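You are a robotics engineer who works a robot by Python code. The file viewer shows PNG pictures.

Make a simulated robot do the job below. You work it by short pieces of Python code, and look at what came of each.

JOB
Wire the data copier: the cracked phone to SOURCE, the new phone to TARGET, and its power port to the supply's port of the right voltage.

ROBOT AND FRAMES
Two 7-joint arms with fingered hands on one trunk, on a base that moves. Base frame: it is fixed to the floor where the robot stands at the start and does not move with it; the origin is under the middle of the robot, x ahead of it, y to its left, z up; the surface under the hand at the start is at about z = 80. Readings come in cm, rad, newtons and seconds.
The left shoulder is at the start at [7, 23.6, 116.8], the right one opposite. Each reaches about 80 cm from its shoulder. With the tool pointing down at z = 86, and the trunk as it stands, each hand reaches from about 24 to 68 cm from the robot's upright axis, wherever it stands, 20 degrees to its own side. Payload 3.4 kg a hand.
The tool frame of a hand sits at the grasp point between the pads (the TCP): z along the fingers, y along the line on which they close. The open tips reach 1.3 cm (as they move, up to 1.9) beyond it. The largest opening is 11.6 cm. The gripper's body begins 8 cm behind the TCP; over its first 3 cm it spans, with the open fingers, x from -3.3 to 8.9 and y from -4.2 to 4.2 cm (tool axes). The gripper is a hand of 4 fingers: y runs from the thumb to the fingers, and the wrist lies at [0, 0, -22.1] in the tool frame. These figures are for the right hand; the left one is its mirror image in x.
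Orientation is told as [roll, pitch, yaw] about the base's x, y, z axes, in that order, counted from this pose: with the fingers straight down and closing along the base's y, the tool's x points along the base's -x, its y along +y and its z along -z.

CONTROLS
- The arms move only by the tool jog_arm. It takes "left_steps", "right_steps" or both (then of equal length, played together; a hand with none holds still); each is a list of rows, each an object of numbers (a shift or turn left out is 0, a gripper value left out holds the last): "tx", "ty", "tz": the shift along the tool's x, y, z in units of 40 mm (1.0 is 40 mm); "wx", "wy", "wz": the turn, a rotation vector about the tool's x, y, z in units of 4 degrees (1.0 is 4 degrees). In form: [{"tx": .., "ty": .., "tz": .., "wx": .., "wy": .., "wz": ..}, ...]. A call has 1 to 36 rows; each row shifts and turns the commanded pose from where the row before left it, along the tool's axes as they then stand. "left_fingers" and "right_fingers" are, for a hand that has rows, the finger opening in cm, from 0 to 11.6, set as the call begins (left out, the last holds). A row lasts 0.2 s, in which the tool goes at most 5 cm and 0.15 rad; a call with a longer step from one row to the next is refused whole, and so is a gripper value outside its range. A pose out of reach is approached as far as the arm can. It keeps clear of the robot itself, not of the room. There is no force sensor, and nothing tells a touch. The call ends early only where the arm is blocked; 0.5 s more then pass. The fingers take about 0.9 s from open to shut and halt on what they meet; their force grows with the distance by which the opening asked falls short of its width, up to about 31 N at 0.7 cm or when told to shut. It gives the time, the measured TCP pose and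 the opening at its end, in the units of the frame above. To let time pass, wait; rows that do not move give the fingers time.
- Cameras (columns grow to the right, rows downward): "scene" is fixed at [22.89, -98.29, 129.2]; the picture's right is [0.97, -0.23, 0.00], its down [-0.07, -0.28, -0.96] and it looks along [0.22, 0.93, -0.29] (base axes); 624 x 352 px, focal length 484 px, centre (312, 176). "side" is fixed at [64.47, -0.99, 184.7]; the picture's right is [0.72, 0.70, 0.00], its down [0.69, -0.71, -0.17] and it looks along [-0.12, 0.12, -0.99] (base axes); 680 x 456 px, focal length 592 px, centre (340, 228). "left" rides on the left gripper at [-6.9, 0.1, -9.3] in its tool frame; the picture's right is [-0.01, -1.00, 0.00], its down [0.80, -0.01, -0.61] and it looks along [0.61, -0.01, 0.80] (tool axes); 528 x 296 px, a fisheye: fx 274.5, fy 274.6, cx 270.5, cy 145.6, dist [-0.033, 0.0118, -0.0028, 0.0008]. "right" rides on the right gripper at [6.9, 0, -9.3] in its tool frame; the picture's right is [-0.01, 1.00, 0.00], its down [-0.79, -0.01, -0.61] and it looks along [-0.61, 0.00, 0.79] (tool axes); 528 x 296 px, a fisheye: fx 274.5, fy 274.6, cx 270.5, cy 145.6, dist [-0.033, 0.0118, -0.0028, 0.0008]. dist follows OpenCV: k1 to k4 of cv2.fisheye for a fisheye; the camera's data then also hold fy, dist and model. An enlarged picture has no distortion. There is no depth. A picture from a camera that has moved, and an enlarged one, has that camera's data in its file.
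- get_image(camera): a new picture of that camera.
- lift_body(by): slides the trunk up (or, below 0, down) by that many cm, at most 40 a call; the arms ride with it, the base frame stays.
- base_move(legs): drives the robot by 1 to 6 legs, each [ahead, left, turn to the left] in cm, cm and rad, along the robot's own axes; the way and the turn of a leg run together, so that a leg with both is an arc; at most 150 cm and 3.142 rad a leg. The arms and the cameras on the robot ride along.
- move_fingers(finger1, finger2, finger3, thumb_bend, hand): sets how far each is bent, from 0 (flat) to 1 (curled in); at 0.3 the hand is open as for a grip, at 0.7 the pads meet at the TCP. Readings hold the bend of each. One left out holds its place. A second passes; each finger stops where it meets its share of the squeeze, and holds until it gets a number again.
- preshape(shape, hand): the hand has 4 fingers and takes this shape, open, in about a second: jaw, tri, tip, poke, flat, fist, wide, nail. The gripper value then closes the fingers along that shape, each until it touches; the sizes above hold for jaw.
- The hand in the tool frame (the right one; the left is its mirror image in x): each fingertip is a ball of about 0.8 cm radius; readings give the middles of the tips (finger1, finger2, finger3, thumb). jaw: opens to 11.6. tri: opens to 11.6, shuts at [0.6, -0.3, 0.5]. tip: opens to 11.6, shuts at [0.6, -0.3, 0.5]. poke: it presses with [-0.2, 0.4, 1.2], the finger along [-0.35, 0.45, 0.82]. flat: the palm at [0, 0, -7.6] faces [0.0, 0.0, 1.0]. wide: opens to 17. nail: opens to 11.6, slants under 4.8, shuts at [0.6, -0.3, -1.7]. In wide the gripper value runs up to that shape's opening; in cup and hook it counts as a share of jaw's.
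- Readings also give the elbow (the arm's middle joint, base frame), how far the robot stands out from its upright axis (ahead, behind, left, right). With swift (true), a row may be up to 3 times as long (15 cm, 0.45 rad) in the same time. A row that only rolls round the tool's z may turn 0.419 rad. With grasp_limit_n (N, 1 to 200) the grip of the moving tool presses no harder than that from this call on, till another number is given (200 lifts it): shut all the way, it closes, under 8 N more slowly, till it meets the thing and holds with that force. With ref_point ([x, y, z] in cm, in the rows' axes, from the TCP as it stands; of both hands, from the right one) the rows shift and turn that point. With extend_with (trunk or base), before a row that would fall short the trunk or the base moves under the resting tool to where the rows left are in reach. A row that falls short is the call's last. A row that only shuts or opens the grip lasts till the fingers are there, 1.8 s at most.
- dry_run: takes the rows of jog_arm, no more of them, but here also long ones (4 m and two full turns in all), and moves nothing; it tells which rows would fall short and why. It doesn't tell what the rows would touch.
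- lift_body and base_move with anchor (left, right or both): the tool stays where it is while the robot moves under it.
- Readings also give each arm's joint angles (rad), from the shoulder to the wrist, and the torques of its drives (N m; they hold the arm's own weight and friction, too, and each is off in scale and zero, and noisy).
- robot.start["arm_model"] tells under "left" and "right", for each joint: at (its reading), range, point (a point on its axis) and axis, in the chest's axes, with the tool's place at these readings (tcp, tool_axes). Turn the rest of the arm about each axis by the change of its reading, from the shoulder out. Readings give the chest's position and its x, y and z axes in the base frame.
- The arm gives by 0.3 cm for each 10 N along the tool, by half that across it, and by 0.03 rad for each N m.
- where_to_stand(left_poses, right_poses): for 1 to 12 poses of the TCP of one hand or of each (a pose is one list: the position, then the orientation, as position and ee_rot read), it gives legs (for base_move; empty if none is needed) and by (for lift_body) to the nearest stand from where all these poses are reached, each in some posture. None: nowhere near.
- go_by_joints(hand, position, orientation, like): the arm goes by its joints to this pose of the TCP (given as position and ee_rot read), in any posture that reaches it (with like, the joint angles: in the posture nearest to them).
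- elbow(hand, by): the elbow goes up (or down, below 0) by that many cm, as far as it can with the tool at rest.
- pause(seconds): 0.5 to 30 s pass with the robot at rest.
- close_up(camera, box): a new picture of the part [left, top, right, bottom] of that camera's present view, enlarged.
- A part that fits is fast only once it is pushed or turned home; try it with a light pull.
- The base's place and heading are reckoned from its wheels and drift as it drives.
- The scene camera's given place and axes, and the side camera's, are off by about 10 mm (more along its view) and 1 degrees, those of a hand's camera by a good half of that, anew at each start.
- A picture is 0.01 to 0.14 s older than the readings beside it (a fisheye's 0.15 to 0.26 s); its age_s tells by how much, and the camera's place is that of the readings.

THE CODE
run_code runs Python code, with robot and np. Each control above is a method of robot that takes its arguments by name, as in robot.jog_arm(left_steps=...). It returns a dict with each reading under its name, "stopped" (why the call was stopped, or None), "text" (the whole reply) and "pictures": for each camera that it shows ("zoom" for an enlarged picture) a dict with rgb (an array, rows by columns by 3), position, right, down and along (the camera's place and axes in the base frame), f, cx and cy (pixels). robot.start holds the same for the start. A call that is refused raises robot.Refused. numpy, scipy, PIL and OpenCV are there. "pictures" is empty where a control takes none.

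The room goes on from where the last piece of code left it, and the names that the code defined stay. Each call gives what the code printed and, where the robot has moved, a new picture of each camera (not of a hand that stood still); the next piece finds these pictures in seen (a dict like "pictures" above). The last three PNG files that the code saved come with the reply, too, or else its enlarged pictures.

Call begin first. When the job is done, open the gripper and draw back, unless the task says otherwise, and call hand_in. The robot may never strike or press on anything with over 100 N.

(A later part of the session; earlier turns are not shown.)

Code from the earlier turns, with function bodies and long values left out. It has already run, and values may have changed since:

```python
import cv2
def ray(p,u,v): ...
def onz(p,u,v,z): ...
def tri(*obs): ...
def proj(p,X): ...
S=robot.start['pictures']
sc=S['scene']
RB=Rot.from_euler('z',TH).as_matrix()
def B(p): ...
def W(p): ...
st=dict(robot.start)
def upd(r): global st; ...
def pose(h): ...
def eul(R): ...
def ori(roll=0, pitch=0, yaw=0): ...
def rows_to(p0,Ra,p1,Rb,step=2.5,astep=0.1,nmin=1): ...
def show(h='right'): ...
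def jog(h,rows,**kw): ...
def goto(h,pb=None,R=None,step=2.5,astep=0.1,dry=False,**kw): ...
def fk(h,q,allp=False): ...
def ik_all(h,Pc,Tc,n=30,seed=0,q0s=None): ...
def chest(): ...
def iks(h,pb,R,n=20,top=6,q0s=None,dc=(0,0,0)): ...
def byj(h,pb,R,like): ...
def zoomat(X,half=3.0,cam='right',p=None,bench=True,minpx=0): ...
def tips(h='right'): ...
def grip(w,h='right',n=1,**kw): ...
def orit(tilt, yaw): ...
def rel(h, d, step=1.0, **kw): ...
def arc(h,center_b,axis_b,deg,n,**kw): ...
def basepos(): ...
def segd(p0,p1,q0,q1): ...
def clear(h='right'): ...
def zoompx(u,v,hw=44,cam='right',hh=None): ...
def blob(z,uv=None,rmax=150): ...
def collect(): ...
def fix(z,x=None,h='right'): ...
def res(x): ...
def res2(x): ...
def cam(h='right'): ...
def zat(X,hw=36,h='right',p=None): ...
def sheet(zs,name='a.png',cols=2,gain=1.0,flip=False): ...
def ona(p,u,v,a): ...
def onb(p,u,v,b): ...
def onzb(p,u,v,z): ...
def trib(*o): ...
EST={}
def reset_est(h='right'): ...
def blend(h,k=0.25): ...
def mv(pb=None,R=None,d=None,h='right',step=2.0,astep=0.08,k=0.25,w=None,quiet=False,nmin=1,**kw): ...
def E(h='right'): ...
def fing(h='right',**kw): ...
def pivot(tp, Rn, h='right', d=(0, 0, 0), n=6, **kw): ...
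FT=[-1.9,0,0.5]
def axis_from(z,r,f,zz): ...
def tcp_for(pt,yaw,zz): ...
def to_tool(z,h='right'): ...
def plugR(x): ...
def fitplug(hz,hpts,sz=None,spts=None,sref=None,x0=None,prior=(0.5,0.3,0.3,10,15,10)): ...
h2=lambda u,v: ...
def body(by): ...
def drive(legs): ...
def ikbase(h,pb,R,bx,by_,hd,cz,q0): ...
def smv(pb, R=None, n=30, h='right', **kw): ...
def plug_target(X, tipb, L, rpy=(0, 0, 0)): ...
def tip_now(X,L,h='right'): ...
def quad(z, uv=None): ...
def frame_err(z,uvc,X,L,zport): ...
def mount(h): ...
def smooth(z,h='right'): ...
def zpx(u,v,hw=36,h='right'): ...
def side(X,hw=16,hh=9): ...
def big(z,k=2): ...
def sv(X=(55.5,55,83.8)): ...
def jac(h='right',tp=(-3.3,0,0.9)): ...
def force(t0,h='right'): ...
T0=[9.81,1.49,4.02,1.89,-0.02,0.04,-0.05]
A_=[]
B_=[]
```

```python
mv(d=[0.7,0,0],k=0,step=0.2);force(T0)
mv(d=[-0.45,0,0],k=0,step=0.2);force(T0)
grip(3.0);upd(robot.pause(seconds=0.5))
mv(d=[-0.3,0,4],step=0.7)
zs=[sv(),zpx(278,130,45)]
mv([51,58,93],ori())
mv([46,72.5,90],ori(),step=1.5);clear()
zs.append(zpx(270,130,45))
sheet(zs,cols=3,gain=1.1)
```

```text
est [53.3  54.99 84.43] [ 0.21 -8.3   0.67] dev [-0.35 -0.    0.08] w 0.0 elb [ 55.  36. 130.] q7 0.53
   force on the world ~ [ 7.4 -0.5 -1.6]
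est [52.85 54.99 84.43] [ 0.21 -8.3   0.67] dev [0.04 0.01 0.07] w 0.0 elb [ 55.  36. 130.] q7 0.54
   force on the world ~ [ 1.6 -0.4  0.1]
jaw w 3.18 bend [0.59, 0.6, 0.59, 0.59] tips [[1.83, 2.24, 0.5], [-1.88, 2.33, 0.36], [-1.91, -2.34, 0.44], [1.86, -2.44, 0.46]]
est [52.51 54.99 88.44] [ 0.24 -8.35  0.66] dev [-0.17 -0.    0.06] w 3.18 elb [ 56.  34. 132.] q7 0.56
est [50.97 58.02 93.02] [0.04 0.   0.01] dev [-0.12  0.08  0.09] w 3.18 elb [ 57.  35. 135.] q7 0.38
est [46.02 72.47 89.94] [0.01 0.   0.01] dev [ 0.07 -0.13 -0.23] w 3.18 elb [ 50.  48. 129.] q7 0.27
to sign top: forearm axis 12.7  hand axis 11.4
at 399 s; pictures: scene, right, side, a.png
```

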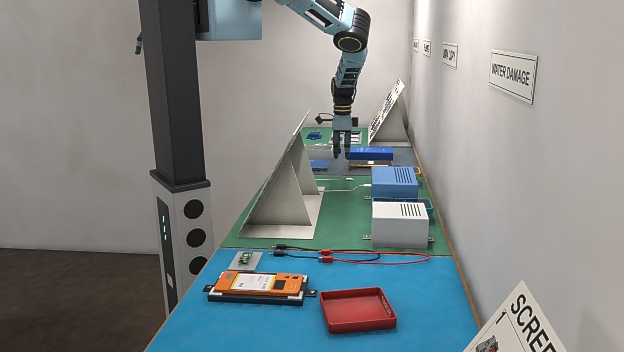

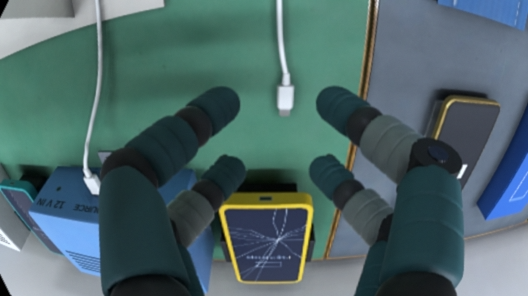

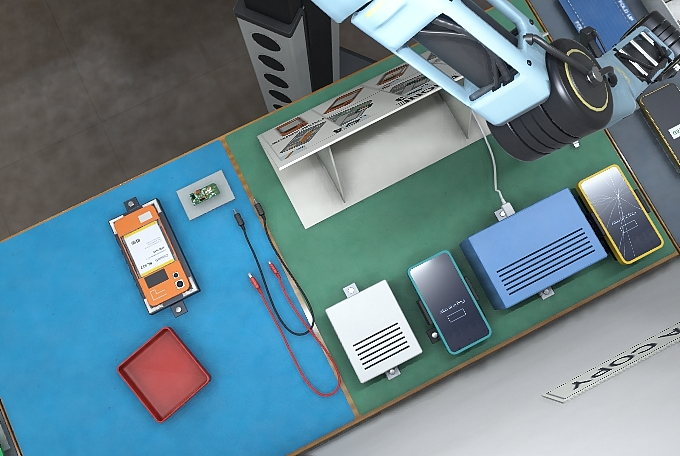

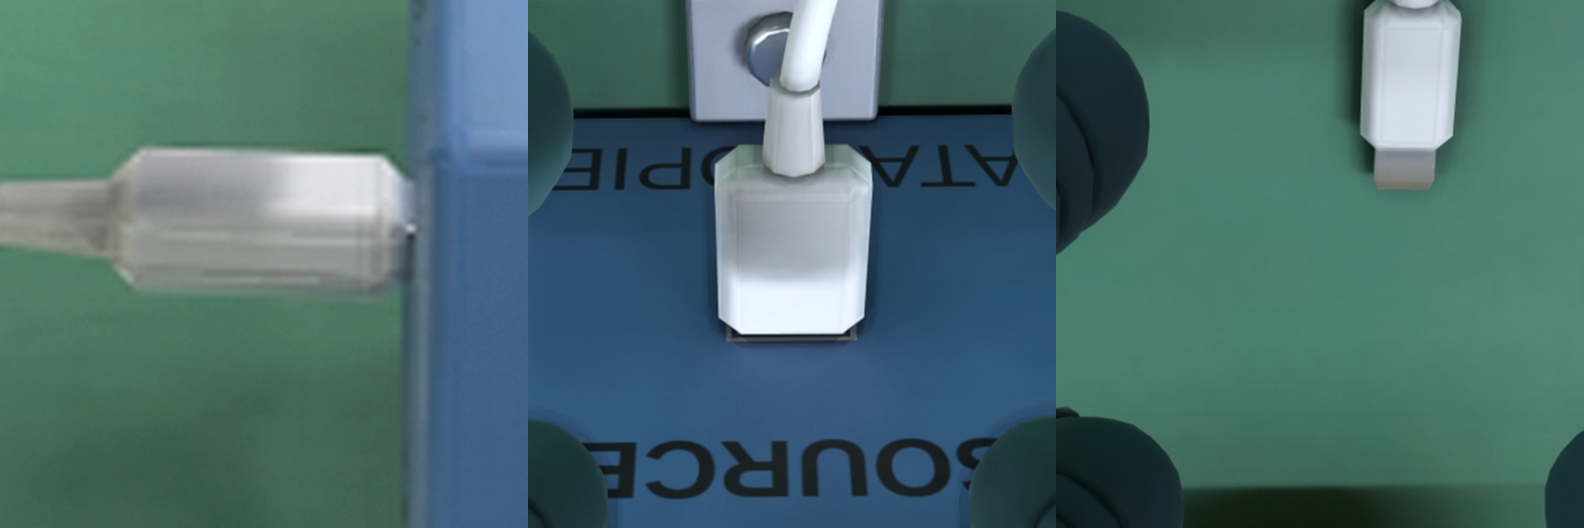

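```python
def zX(X,hw=36,h='right'):
    p=smooth(S[h],h);u,v=proj(p,W(X));return zpx(u,v,hw,h)
c0=onzb(zs[2],355,80,80.6);print(c0)
Z=[];ZP=[]
for pb,o in [([45,73,86],(0,0,0)),([52,73,87],(0,0,0)),([50,72,87],(0,0,40))]:
    mv(pb,ori(*o));Z.append(zX(c0));ZP.append(zX([56.3,72,83.9]))
sheet(Z+ZP,cols=3,gain=1.0)
```

```text
[48.59 73.32 80.6 ]
est [44.99 73.08 85.97] [0.01 0.03 0.01] dev [-0.02  0.32 -0.12] w 3.18 elb [ 47.  49. 127.] q7 0.18
est [52.   73.01 87.02] [0.04 0.03 0.01] dev [0.   0.03 0.09] w 3.18 elb [ 47.  49. 128.] q7 -0.08
est [49.99 71.98 87.03] [-0.07  0.01 39.98] dev [-0.04 -0.06  0.14] w 3.18 elb [ 49.  48. 128.] q7 -0.62
at 404 s; pictures: scene, right, side, a.png
```

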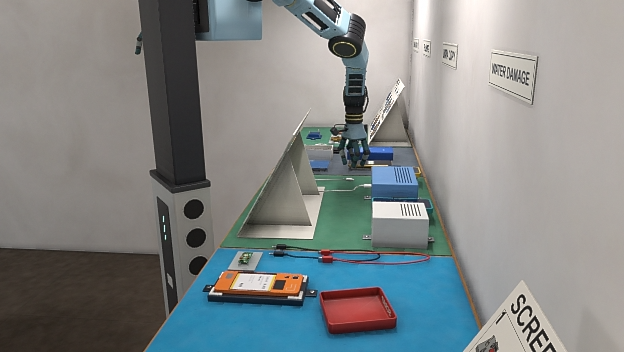

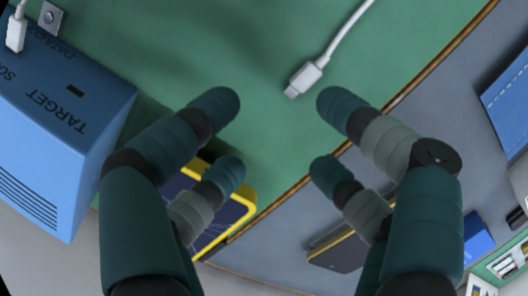

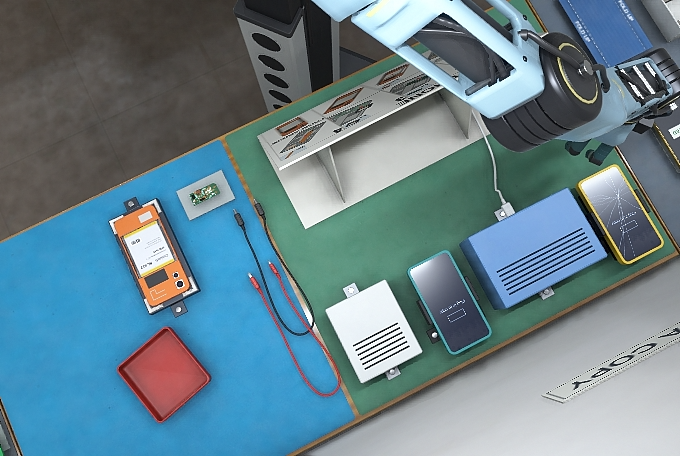

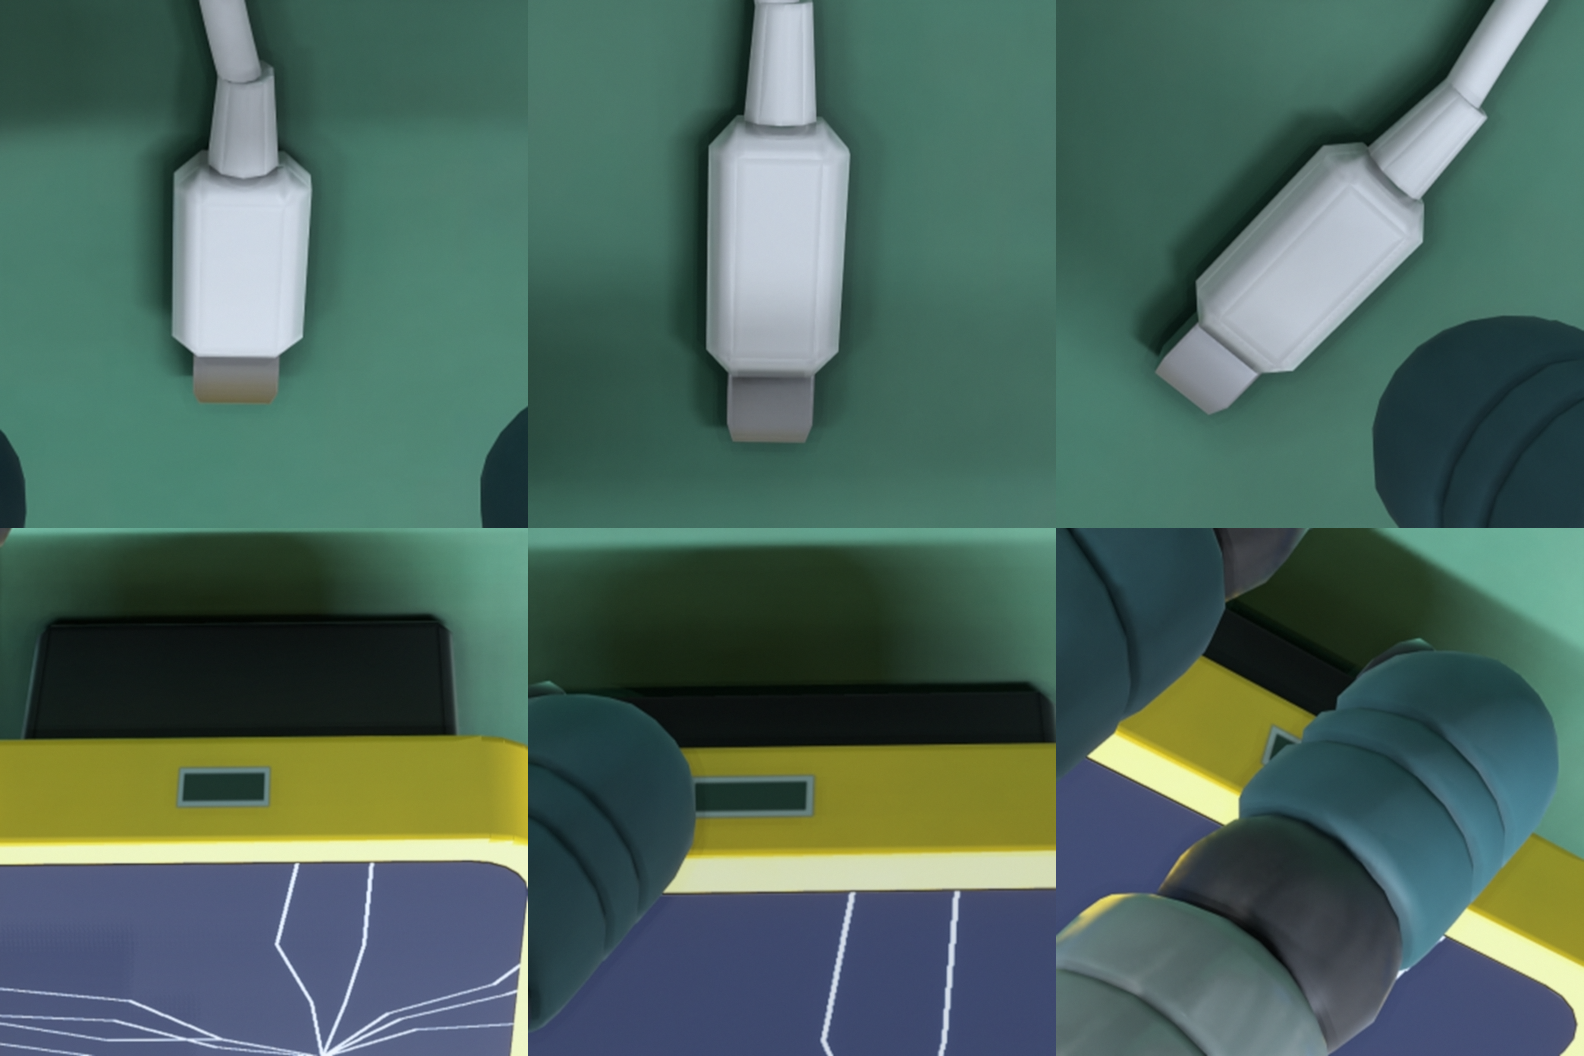

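```python
print('tip L',trib((Z[0],199,403),(Z[1],205,441),(Z[2],100,372)))
print('tip R',trib((Z[0],271,403),(Z[1],277,441),(Z[2],155,414)))
print('top rear',trib((Z[0],242,204),(Z[1],251,158),(Z[2],318,200)))
print('top front',trib((Z[0],236,355),(Z[1],243,360),(Z[2],180,334)))
print('relief end',trib((Z[0],245,80),(Z[1],256,2),(Z[2],410,100)))
print('port right corner',trib((ZP[0],270,239),(ZP[1],286,247)),trib((ZP[0],270,278),(ZP[1],286,287)))
print(ona(ZP[0],224,259,56.3))
```

```text
tip L (array([50.18, 72.78, 80.76]), [0.07, 0.09, 0.06])
tip R (array([50.17, 73.48, 80.77]), [0.07, 0.09, 0.06])
top rear (array([47.64, 73.16, 80.93]), [0.05, 0.1, 0.1])
top front (array([49.38, 73.11, 80.92]), [0.05, 0.1, 0.1])
relief end (array([46.51, 73.2 , 80.71]), [0.06, 0.09, 0.07])
port right corner (array([56.13, 72.12, 83.91]), [0.07, 0.07]) (array([56.12, 72.14, 84.43]), [0.06, 0.06])
[56.3  71.5  84.07]
at 404 s; pictures: none, as the robot has not moved
```

```python
mv([46.5,73.13,84],ori(0,0,-1),w=2.2)
mv([46.5,73.13,82.1],step=0.5);T0=list(st['right_joint torques'])
for i in range(6):
    mv(d=[0,0,-0.12],k=0);F=force(T0)
    if F[2]<-3.5: break
z=zpx(276,160,50);sheet([z],cols=1)
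```

```text
est [46.47 73.15 84.  ] [ 0.01 -0.01 -0.92] dev [-0.14  0.07  0.01] w 2.32 elb [ 45.  49. 126.] q7 0.05
est [46.48 73.13 82.07] [ 0.03 -0.03 -0.87] dev [-0.08  0.01 -0.1 ] w 2.32 elb [ 41.  51. 125.] q7 -0.12
est [46.48 73.13 81.95] [ 0.03 -0.03 -0.87] dev [ 0.04 -0.04 -0.09] w 2.32 elb [ 40.  51. 125.] q7 -0.14
   force on the world ~ [-0.   0.7 -2.3]
est [46.48 73.13 81.83] [ 0.03 -0.03 -0.87] dev [ 0.1  -0.04 -0.  ] w 2.32 elb [ 40.  51. 124.] q7 -0.17
   force on the world ~ [-0.   0.6 -2.3]
est [46.48 73.13 81.71] [ 0.03 -0.03 -0.87] dev [ 0.   -0.01  0.03] w 2.32 elb [ 39.  51. 124.] q7 -0.19
   force on the world ~ [ 0.1  0.7 -2.5]
est [46.48 73.13 81.59] [ 0.03 -0.03 -0.87] dev [ 0.08 -0.12  0.1 ] w 2.32 elb [ 39.  52. 124.] q7 -0.21
   force on the world ~ [ 0.   0.7 -2.7]
est [46.48 73.13 81.47] [ 0.03 -0.03 -0.87] dev [ 0.08 -0.12  0.21] w 2.32 elb [ 39.  52. 124.] q7 -0.21
   force on the world ~ [-0.2  0.3 -1.4]
est [46.48 73.13 81.35] [ 0.03 -0.03 -0.87] dev [ 0.13 -0.14  0.16] w 2.32 elb [ 39.  52. 124.] q7 -0.22
   force on the world ~ [ 0.2  0.6 -2.8]
at 412 s; pictures: scene, right, side, a.png
```

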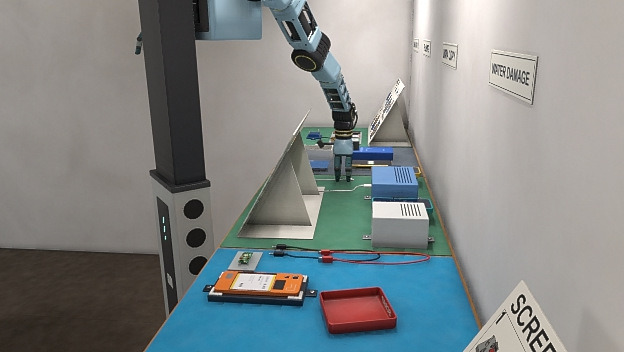

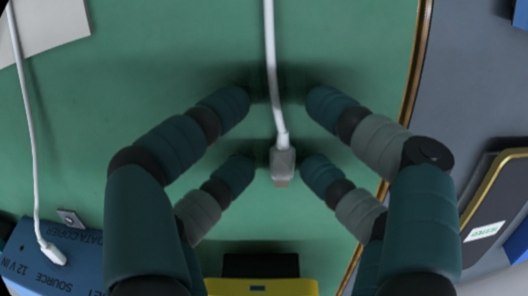

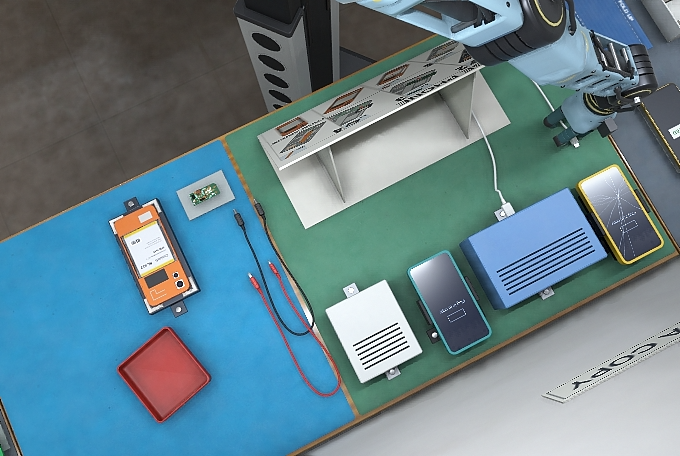

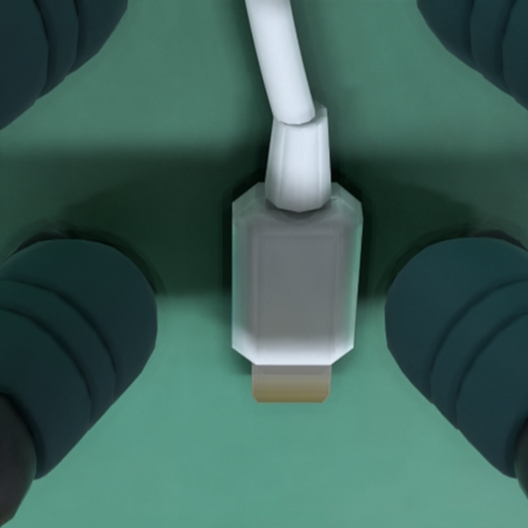

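```python
mv(d=[0,0,1.2],k=0);clear()
upd(robot.lift_body(by=-9,anchor='right'));show();clear()
upd(robot.elbow(hand='right',by=4));show();clear()
reset_est()
for i in range(2): mv(d=[0,0,0.2*(-1)**i],k=1/(i+2))
z=zpx(276,150,50);sheet([z],cols=1)
```

```text
est [46.48 73.13 82.55] [ 0.03 -0.03 -0.87] dev [ 0.06 -0.21  0.13] w 2.32 elb [ 43.  50. 125.] q7 -0.02
to sign top: forearm axis 9.6  hand axis 12.2
right t 414.6 bench p [46.48 73.01 82.91] rpy [ 0.11 -0.06 -0.64] w 2.32 elbow [ 50.71  47.12 121.4 ] wrist [ 46.46  72.96 105.01] q [ 1.14  0.15 -1.94  1.14  1.31 -1.02  0.29]
to sign top: forearm axis 10.8  hand axis 12.2
right t 415.8 bench p [46.43 73.04 82.87] rpy [ 0.11 -0.06 -0.64] w 2.32 elbow [ 50.29  50.32 125.38] wrist [ 46.41  73.   104.97] q [ 1.32  0.05 -2.26  1.14  1.62 -0.83  0.31]
to sign top: forearm axis 11.0  hand axis 12.2
est [46.44 73.07 83.07] [ 0.06 -0.03 -0.7 ] dev [ 0.02  0.05 -0.  ] w 2.32 elb [ 50.  50. 125.] q7 0.31
est [46.46 73.05 82.86] [ 0.04 -0.02 -0.72] dev [ 0.05 -0.03 -0.02] w 2.32 elb [ 51.  50. 125.] q7 0.31
at 417 s; pictures: scene, right, left, side, a.png
```

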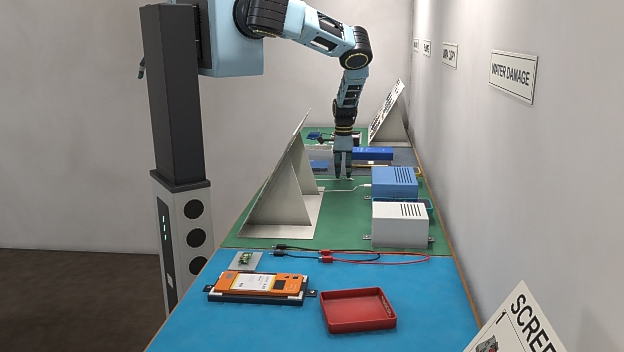

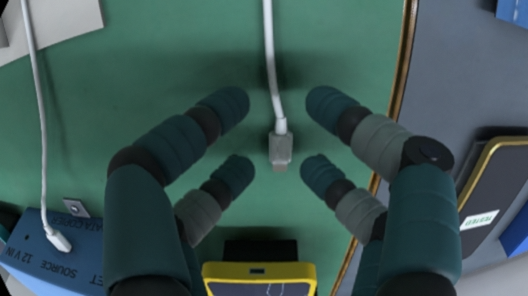

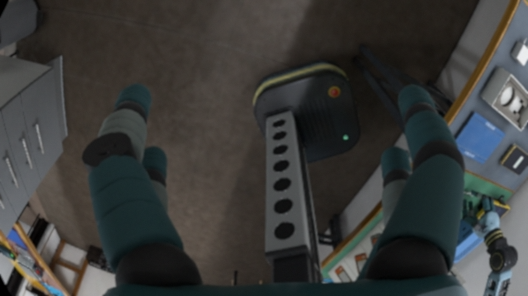

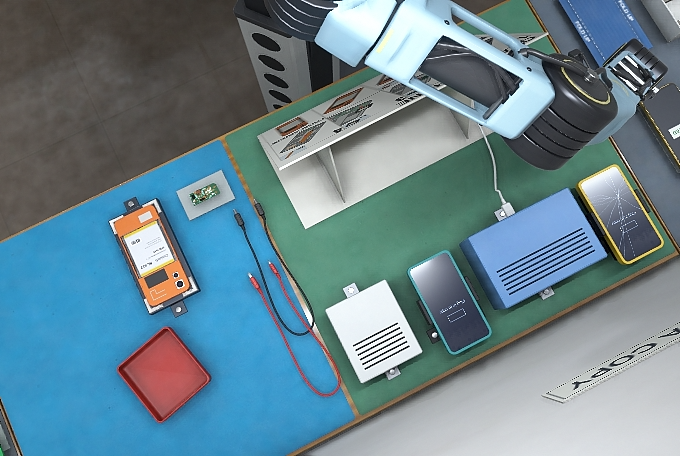

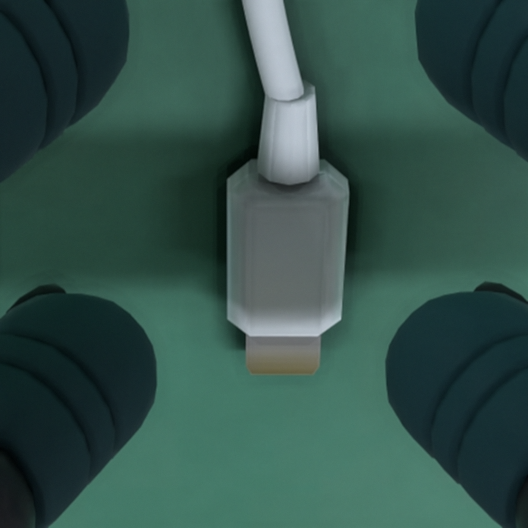

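```python
def shift(a,b,box=(200,120,360,400)):
    g=lambda z:cv2.cvtColor(z['rgb'],cv2.COLOR_RGB2GRAY).astype(np.float32)
    A_,B_=g(a),g(b);x0,y0,x1,y1=box
    r=cv2.matchTemplate(B_,A_[y0:y1,x0:x1],cv2.TM_CCOEFF_NORMED);iy,ix=np.unravel_index(r.argmax(),r.shape)
    return ix-x0,iy-y0,round(float(r.max()),2)
def touchdown(n=8,dz=0.12,box=(200,170,350,400),h='right'):
    T0=list(st['right_joint torques']);zp=zpx(276,160,50)
    for i in range(n):
        mv(d=[0,0,-dz],k=0,quiet=True);z=zpx(276,160,50);s_=shift(zp,z,box);zp=z
        print(E(),'dev',B(pose(h)[0]-EST[h][0]),'shift',s_,end='');F=force(T0)
        if F[2]<-5 or (i>0 and s_[1]<=2 and F[2]<-2.5): break
    return z
mv(d=[-0.15,0.16,-0.9],step=0.3,k=0.1)
z=touchdown();sheet([z],cols=1)
```

```text
est [46.31 73.2  81.95] [ 0.03 -0.02 -0.72] dev [ 0.06 -0.14 -0.11] w 2.32 elb [ 50.  49. 124.] q7 0.30
[46.31 73.2  81.83] dev [-0.   -0.01 -0.04] shift (np.int64(-4), np.int64(4), 1.0)   force on the world ~ [ 0.2  0.  -0.6]
[46.31 73.2  81.71] dev [-0.07 -0.14  0.07] shift (np.int64(-1), np.int64(8), 0.99)   force on the world ~ [ 0.3  0.3 -1.5]
[46.31 73.2  81.59] dev [ 0.01 -0.03  0.02] shift (np.int64(3), np.int64(7), 0.97)   force on the world ~ [ 0.2  0.  -0.7]
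[46.31 73.2  81.47] dev [ 0.09 -0.13 -0.02] shift (np.int64(3), np.int64(10), 1.0)   force on the world ~ [ 0.2 -0.  -0.4]
[46.31 73.2  81.35] dev [ 0.03 -0.15 -0.03] shift (np.int64(1), np.int64(10), 1.0)   force on the world ~ [-0.   0.  -0.4]
[46.31 73.2  81.23] dev [ 0.03 -0.15  0.08] shift (np.int64(-2), np.int64(0), 1.0)   force on the world ~ [ 0.9 -0.3 -3.9]
at 423 s; pictures: scene, right, side, a.png
```

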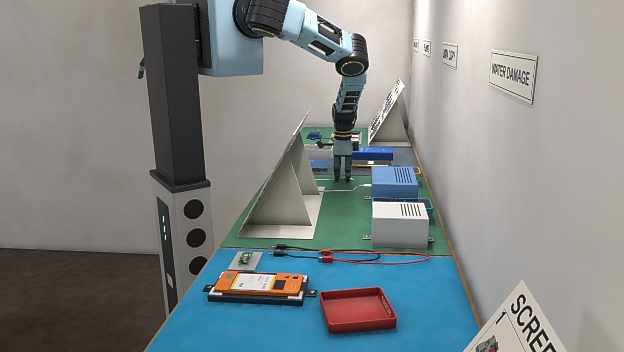

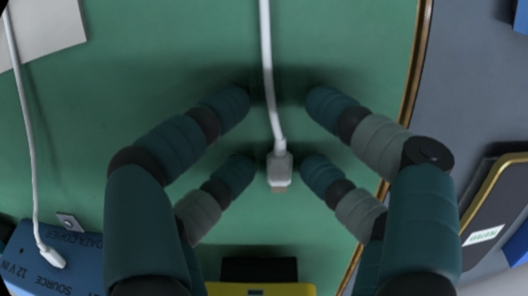

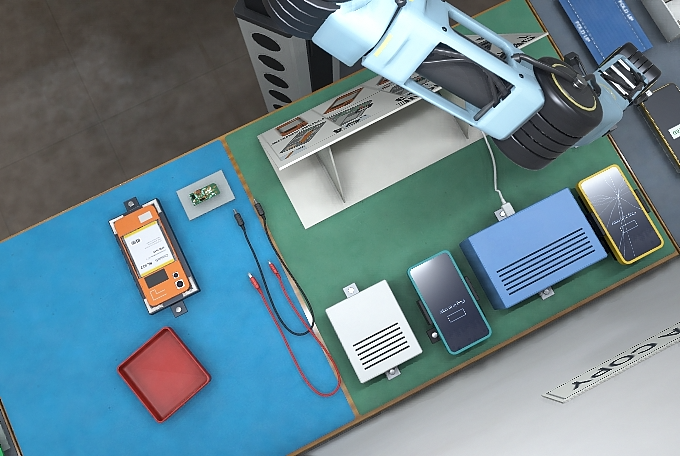

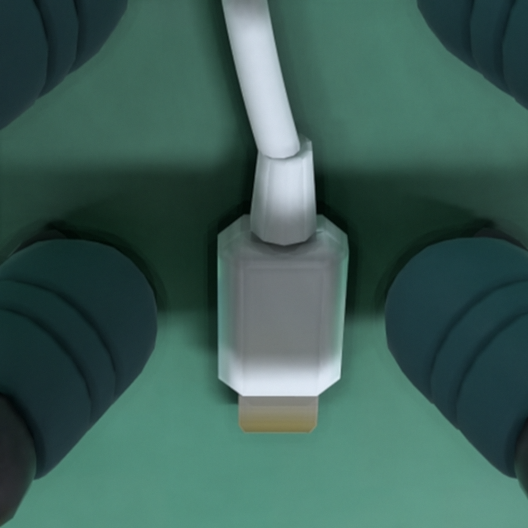

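```python
mv(d=[0,0.08,0.1],k=0)
grip(0,grasp_limit_n=15);upd(robot.pause(seconds=0.5));tips();zs=[zpx(276,160,50)]
mv(d=[0,0,0.5],step=0.25,k=0);tips();zs.append(zpx(276,160,50))
mv(d=[0,0,2.5],step=0.5);tips();zs.append(zpx(276,160,50))
sheet(zs,cols=3)
```

```text
est [46.31 73.28 81.33] [ 0.03 -0.02 -0.72] dev [ 0.03 -0.24 -0.02] w 2.33 elb [ 50.  50. 123.] q7 0.28
jaw w 0.55 bend [0.67, 0.67, 0.67, 0.69] tips [[1.92, 1.22, 0.49], [-1.87, 1.29, 0.51], [-1.87, -1.26, 0.46], [1.93, -0.91, 0.47]]
jaw w 0.0 bend [0.68, 0.66, 0.66, 0.7] tips [[1.93, 0.96, 0.68], [-1.94, 1.36, 0.48], [-1.94, -1.35, 0.48], [1.88, -0.6, 0.68]]
est [46.31 73.28 81.83] [ 0.03 -0.02 -0.72] dev [-0.01 -0.16  0.08] w 0.0 elb [ 50.  50. 123.] q7 0.30
jaw w 0.0 bend [0.69, 0.71, 0.72, 0.7] tips [[1.92, 0.78, 0.64], [-1.91, 0.62, 0.16], [-1.91, -0.66, 0.16], [1.93, -0.42, 0.57]]
est [46.31 73.29 84.33] [ 0.03 -0.03 -0.7 ] dev [-0.01  0.06 -0.02] w 0.0 elb [ 51.  49. 125.] q7 0.34
jaw w 0.0 bend [0.69, 0.71, 0.71, 0.7] tips [[1.92, 0.78, 0.64], [-1.91, 0.62, 0.16], [-1.91, -0.66, 0.16], [1.93, -0.42, 0.57]]
at 428 s; pictures: scene, right, side, a.png
```

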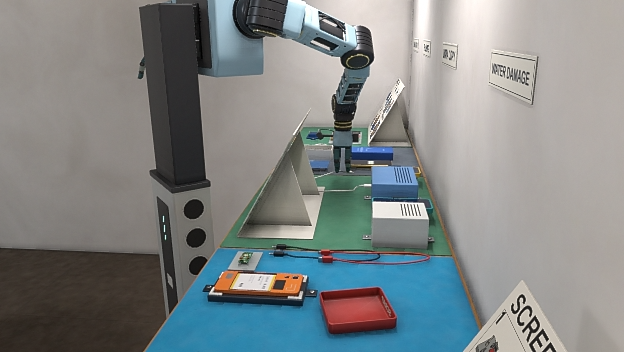

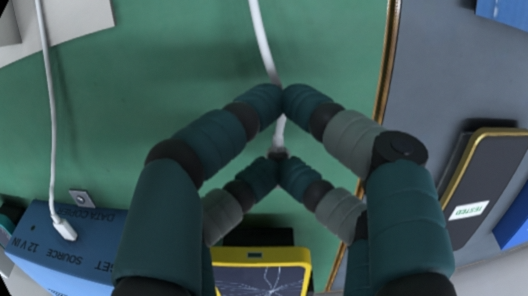

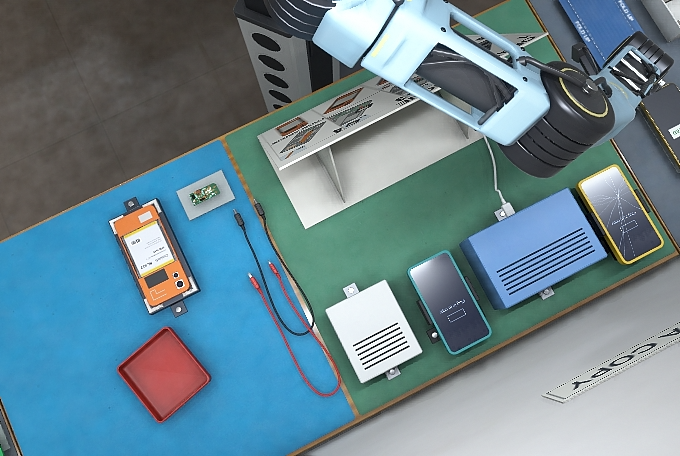

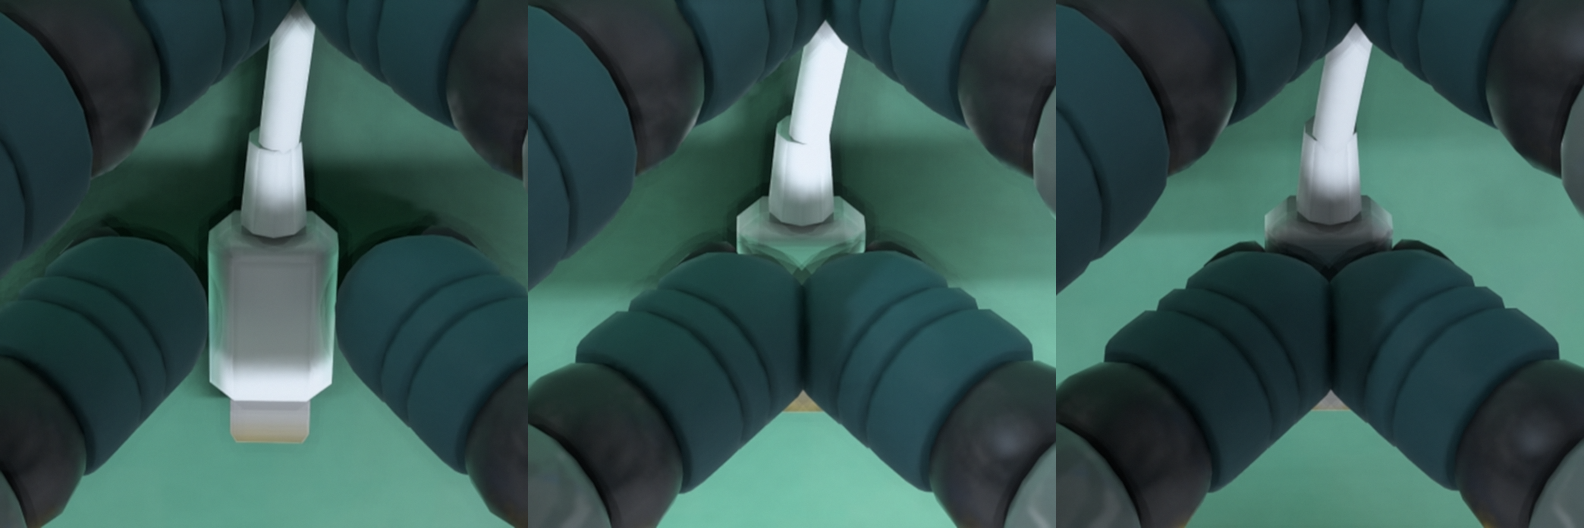

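```python
fing(finger2=0.62,finger3=0.62);upd(robot.pause(seconds=0.5));tips()
def sideT(tp=(-1.5,0,0.7),hw=16,hh=9):
    P,R=EST['right'];u,v=proj(sc,P+R@np.array(tp));return zoompx(u+2,v,hw,'scene',hh)
zC=zpx(278,170,36);zS=sideT()
sheet([zC,zS])
```

```text
fingers w 0.0 bend [0.69, 0.63, 0.63, 0.7] tips [[1.92, 0.78, 0.64], [-1.89, 1.7, 0.31], [-1.85, -1.89, 0.48], [1.93, -0.42, 0.57]]
fingers w 0.0 bend [0.69, 0.62, 0.62, 0.7] tips [[1.92, 0.78, 0.64], [-1.98, 1.91, 0.55], [-1.91, -1.93, 0.49], [1.93, -0.42, 0.57]]
at 429 s; pictures: scene, side, a.png
```

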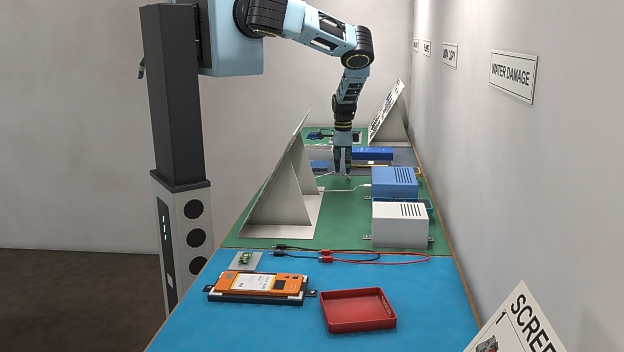

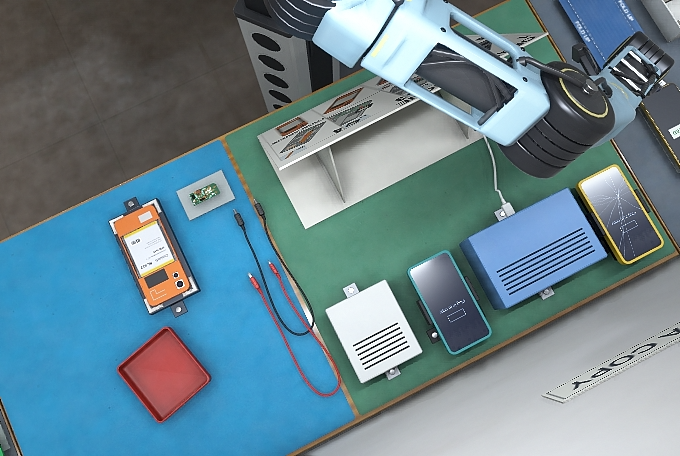

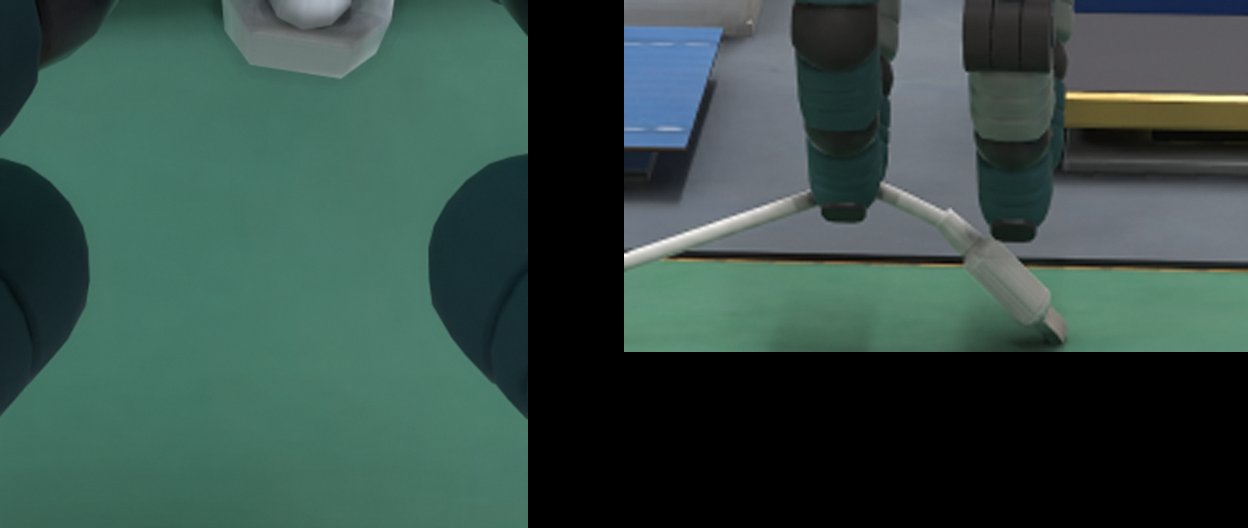

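```python
RP=np.array([1.9,0.15,0.95])
P,R=EST['right'];rp=B(P+R@RP);print(rp)
ZT=79.98
pivot(RP,ori(0,25,-0.7),d=[-0.75,0,ZT+2.5-rp[2]],n=12);clear()
zC=zpx(278,170,36);zS=sideT()
P,R=EST['right'];print('front ball',B(P+R@FT))
sheet([zC,zS])
```

```text
[44.41 73.47 83.38]
est [45.79 73.29 82.54] [-0.  25.  -0.7] dev [-0.02  0.13  0.06]
to sign top: forearm axis 15.8  hand axis 19.6
front ball [47.3  73.27 81.28]
at 432 s; pictures: scene, right, side, a.png
```

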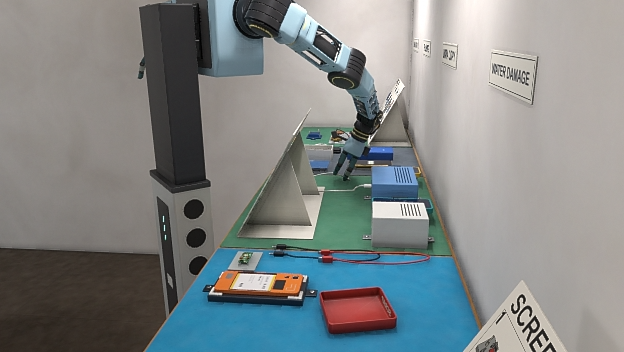

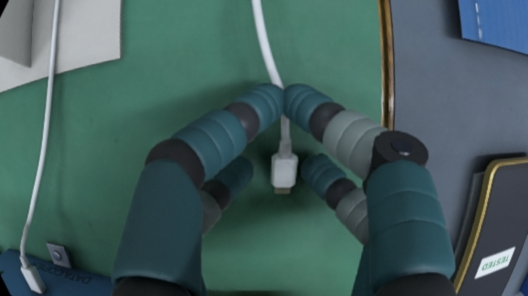

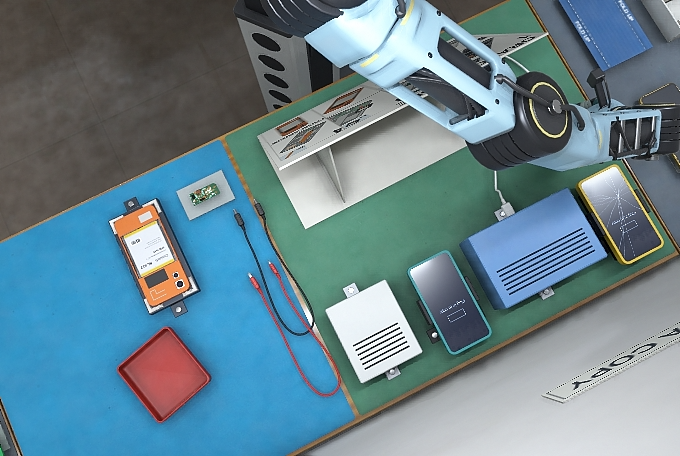

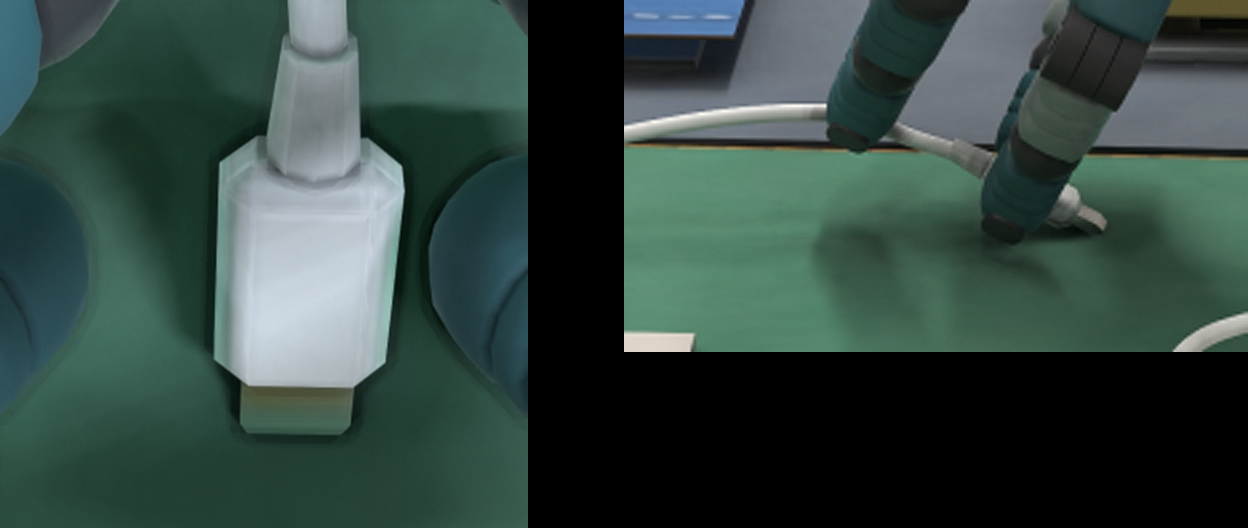

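```python
mv(d=[-0.05,0,-0.3],step=0.15,k=0);zs=[zpx(278,170,36)]
grip(0,grasp_limit_n=15);upd(robot.pause(seconds=0.5));tips();zs.append(zpx(278,170,36))
mv(d=[0,0,2.5],step=0.5);tips();zs.append(zpx(278,170,36))
sheet(zs,cols=3);sheet([sideT()],'b.png',cols=1)
```

```text
est [45.74 73.29 82.24] [-0.  25.  -0.7] dev [ 0.01 -0.05 -0.02] w 0.0 elb [ 49.  48. 119.] q7 -0.38
jaw w 0.0 bend [0.68, 0.67, 0.66, 0.7] tips [[1.9, 0.95, 0.71], [-1.81, 1.32, 0.48], [-2.02, -1.4, 0.56], [1.86, -0.45, 0.59]]
jaw w 0.0 bend [0.69, 0.68, 0.67, 0.7] tips [[1.86, 0.91, 0.66], [-1.82, 1.17, 0.49], [-1.81, -1.25, 0.53], [1.91, -0.4, 0.6]]
est [45.73 73.28 84.75] [ 0.01 25.05 -0.73] dev [-0.03 -0.05  0.06] w 0.0 elb [ 50.  47. 121.] q7 -0.30
jaw w 0.0 bend [0.69, 0.68, 0.67, 0.7] tips [[1.86, 0.91, 0.66], [-1.82, 1.17, 0.49], [-1.81, -1.25, 0.53], [1.91, -0.4, 0.6]]
at 436 s; pictures: scene, right, side, a.png, b.png
```

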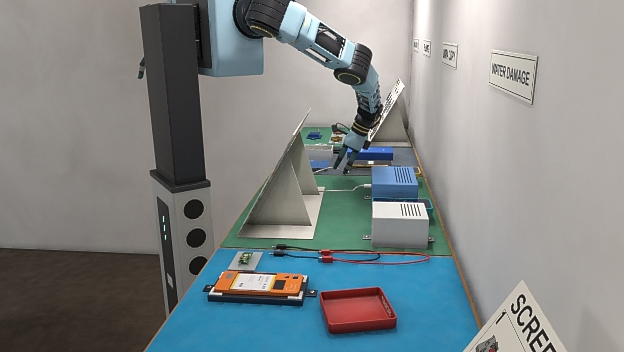

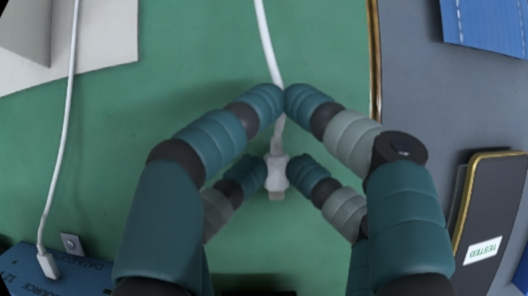

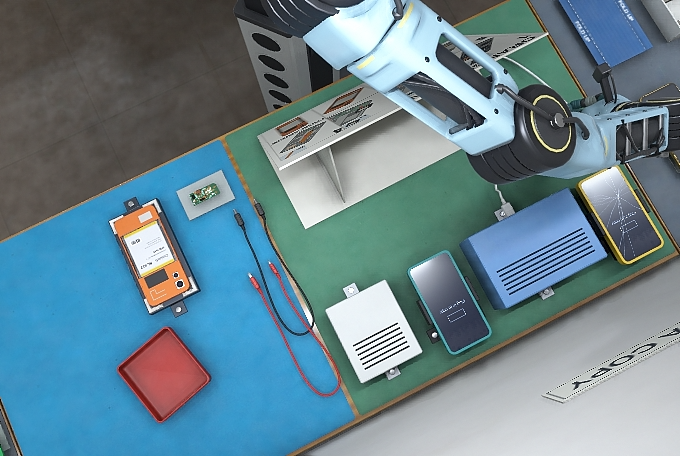

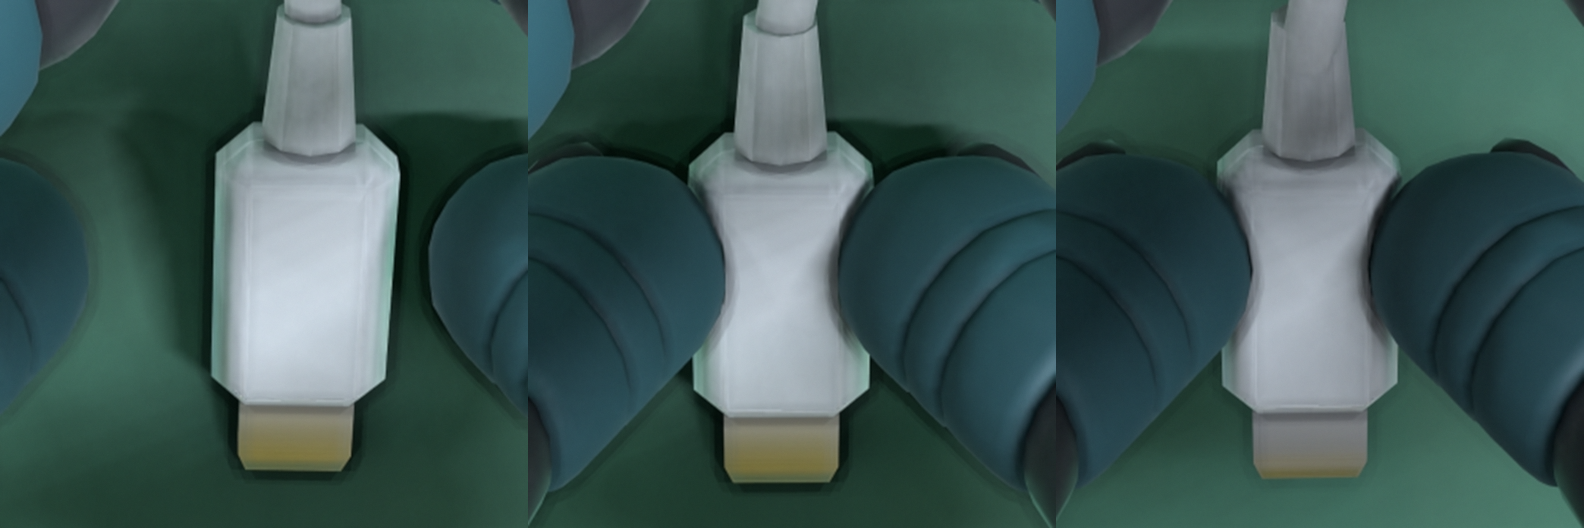

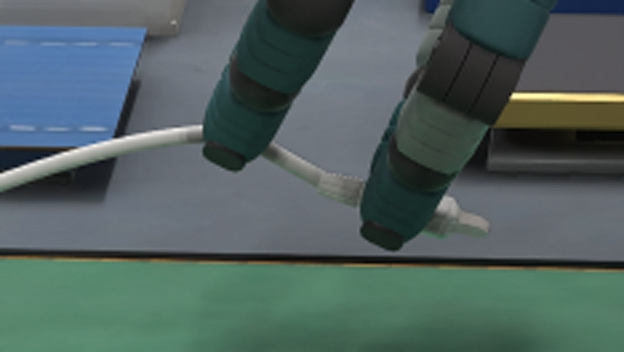

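```python
XC=np.array([-3.15,-0.02,0.55,0,-10,0.])
pb,Rt=plug_target(XC,[54.2,71.55,83.9],0.7);mv(pb,Rt,step=1);clear()
zC=zpx(276,195,36);zS=sideT((-2,0,0.7))
sheet([big(zS)],'b.png',cols=1);sheet([big(zC)],cols=1)
```

```text
est [50.5  71.56 84.97] [ 0.03 10.04 -0.  ] dev [ 0.02 -0.05 -0.07] w 0.0 elb [ 53.  46. 124.] q7 -0.06
to sign top: forearm axis 17.7  hand axis 18.2
at 437 s; pictures: scene, right, side, b.png, a.png
```

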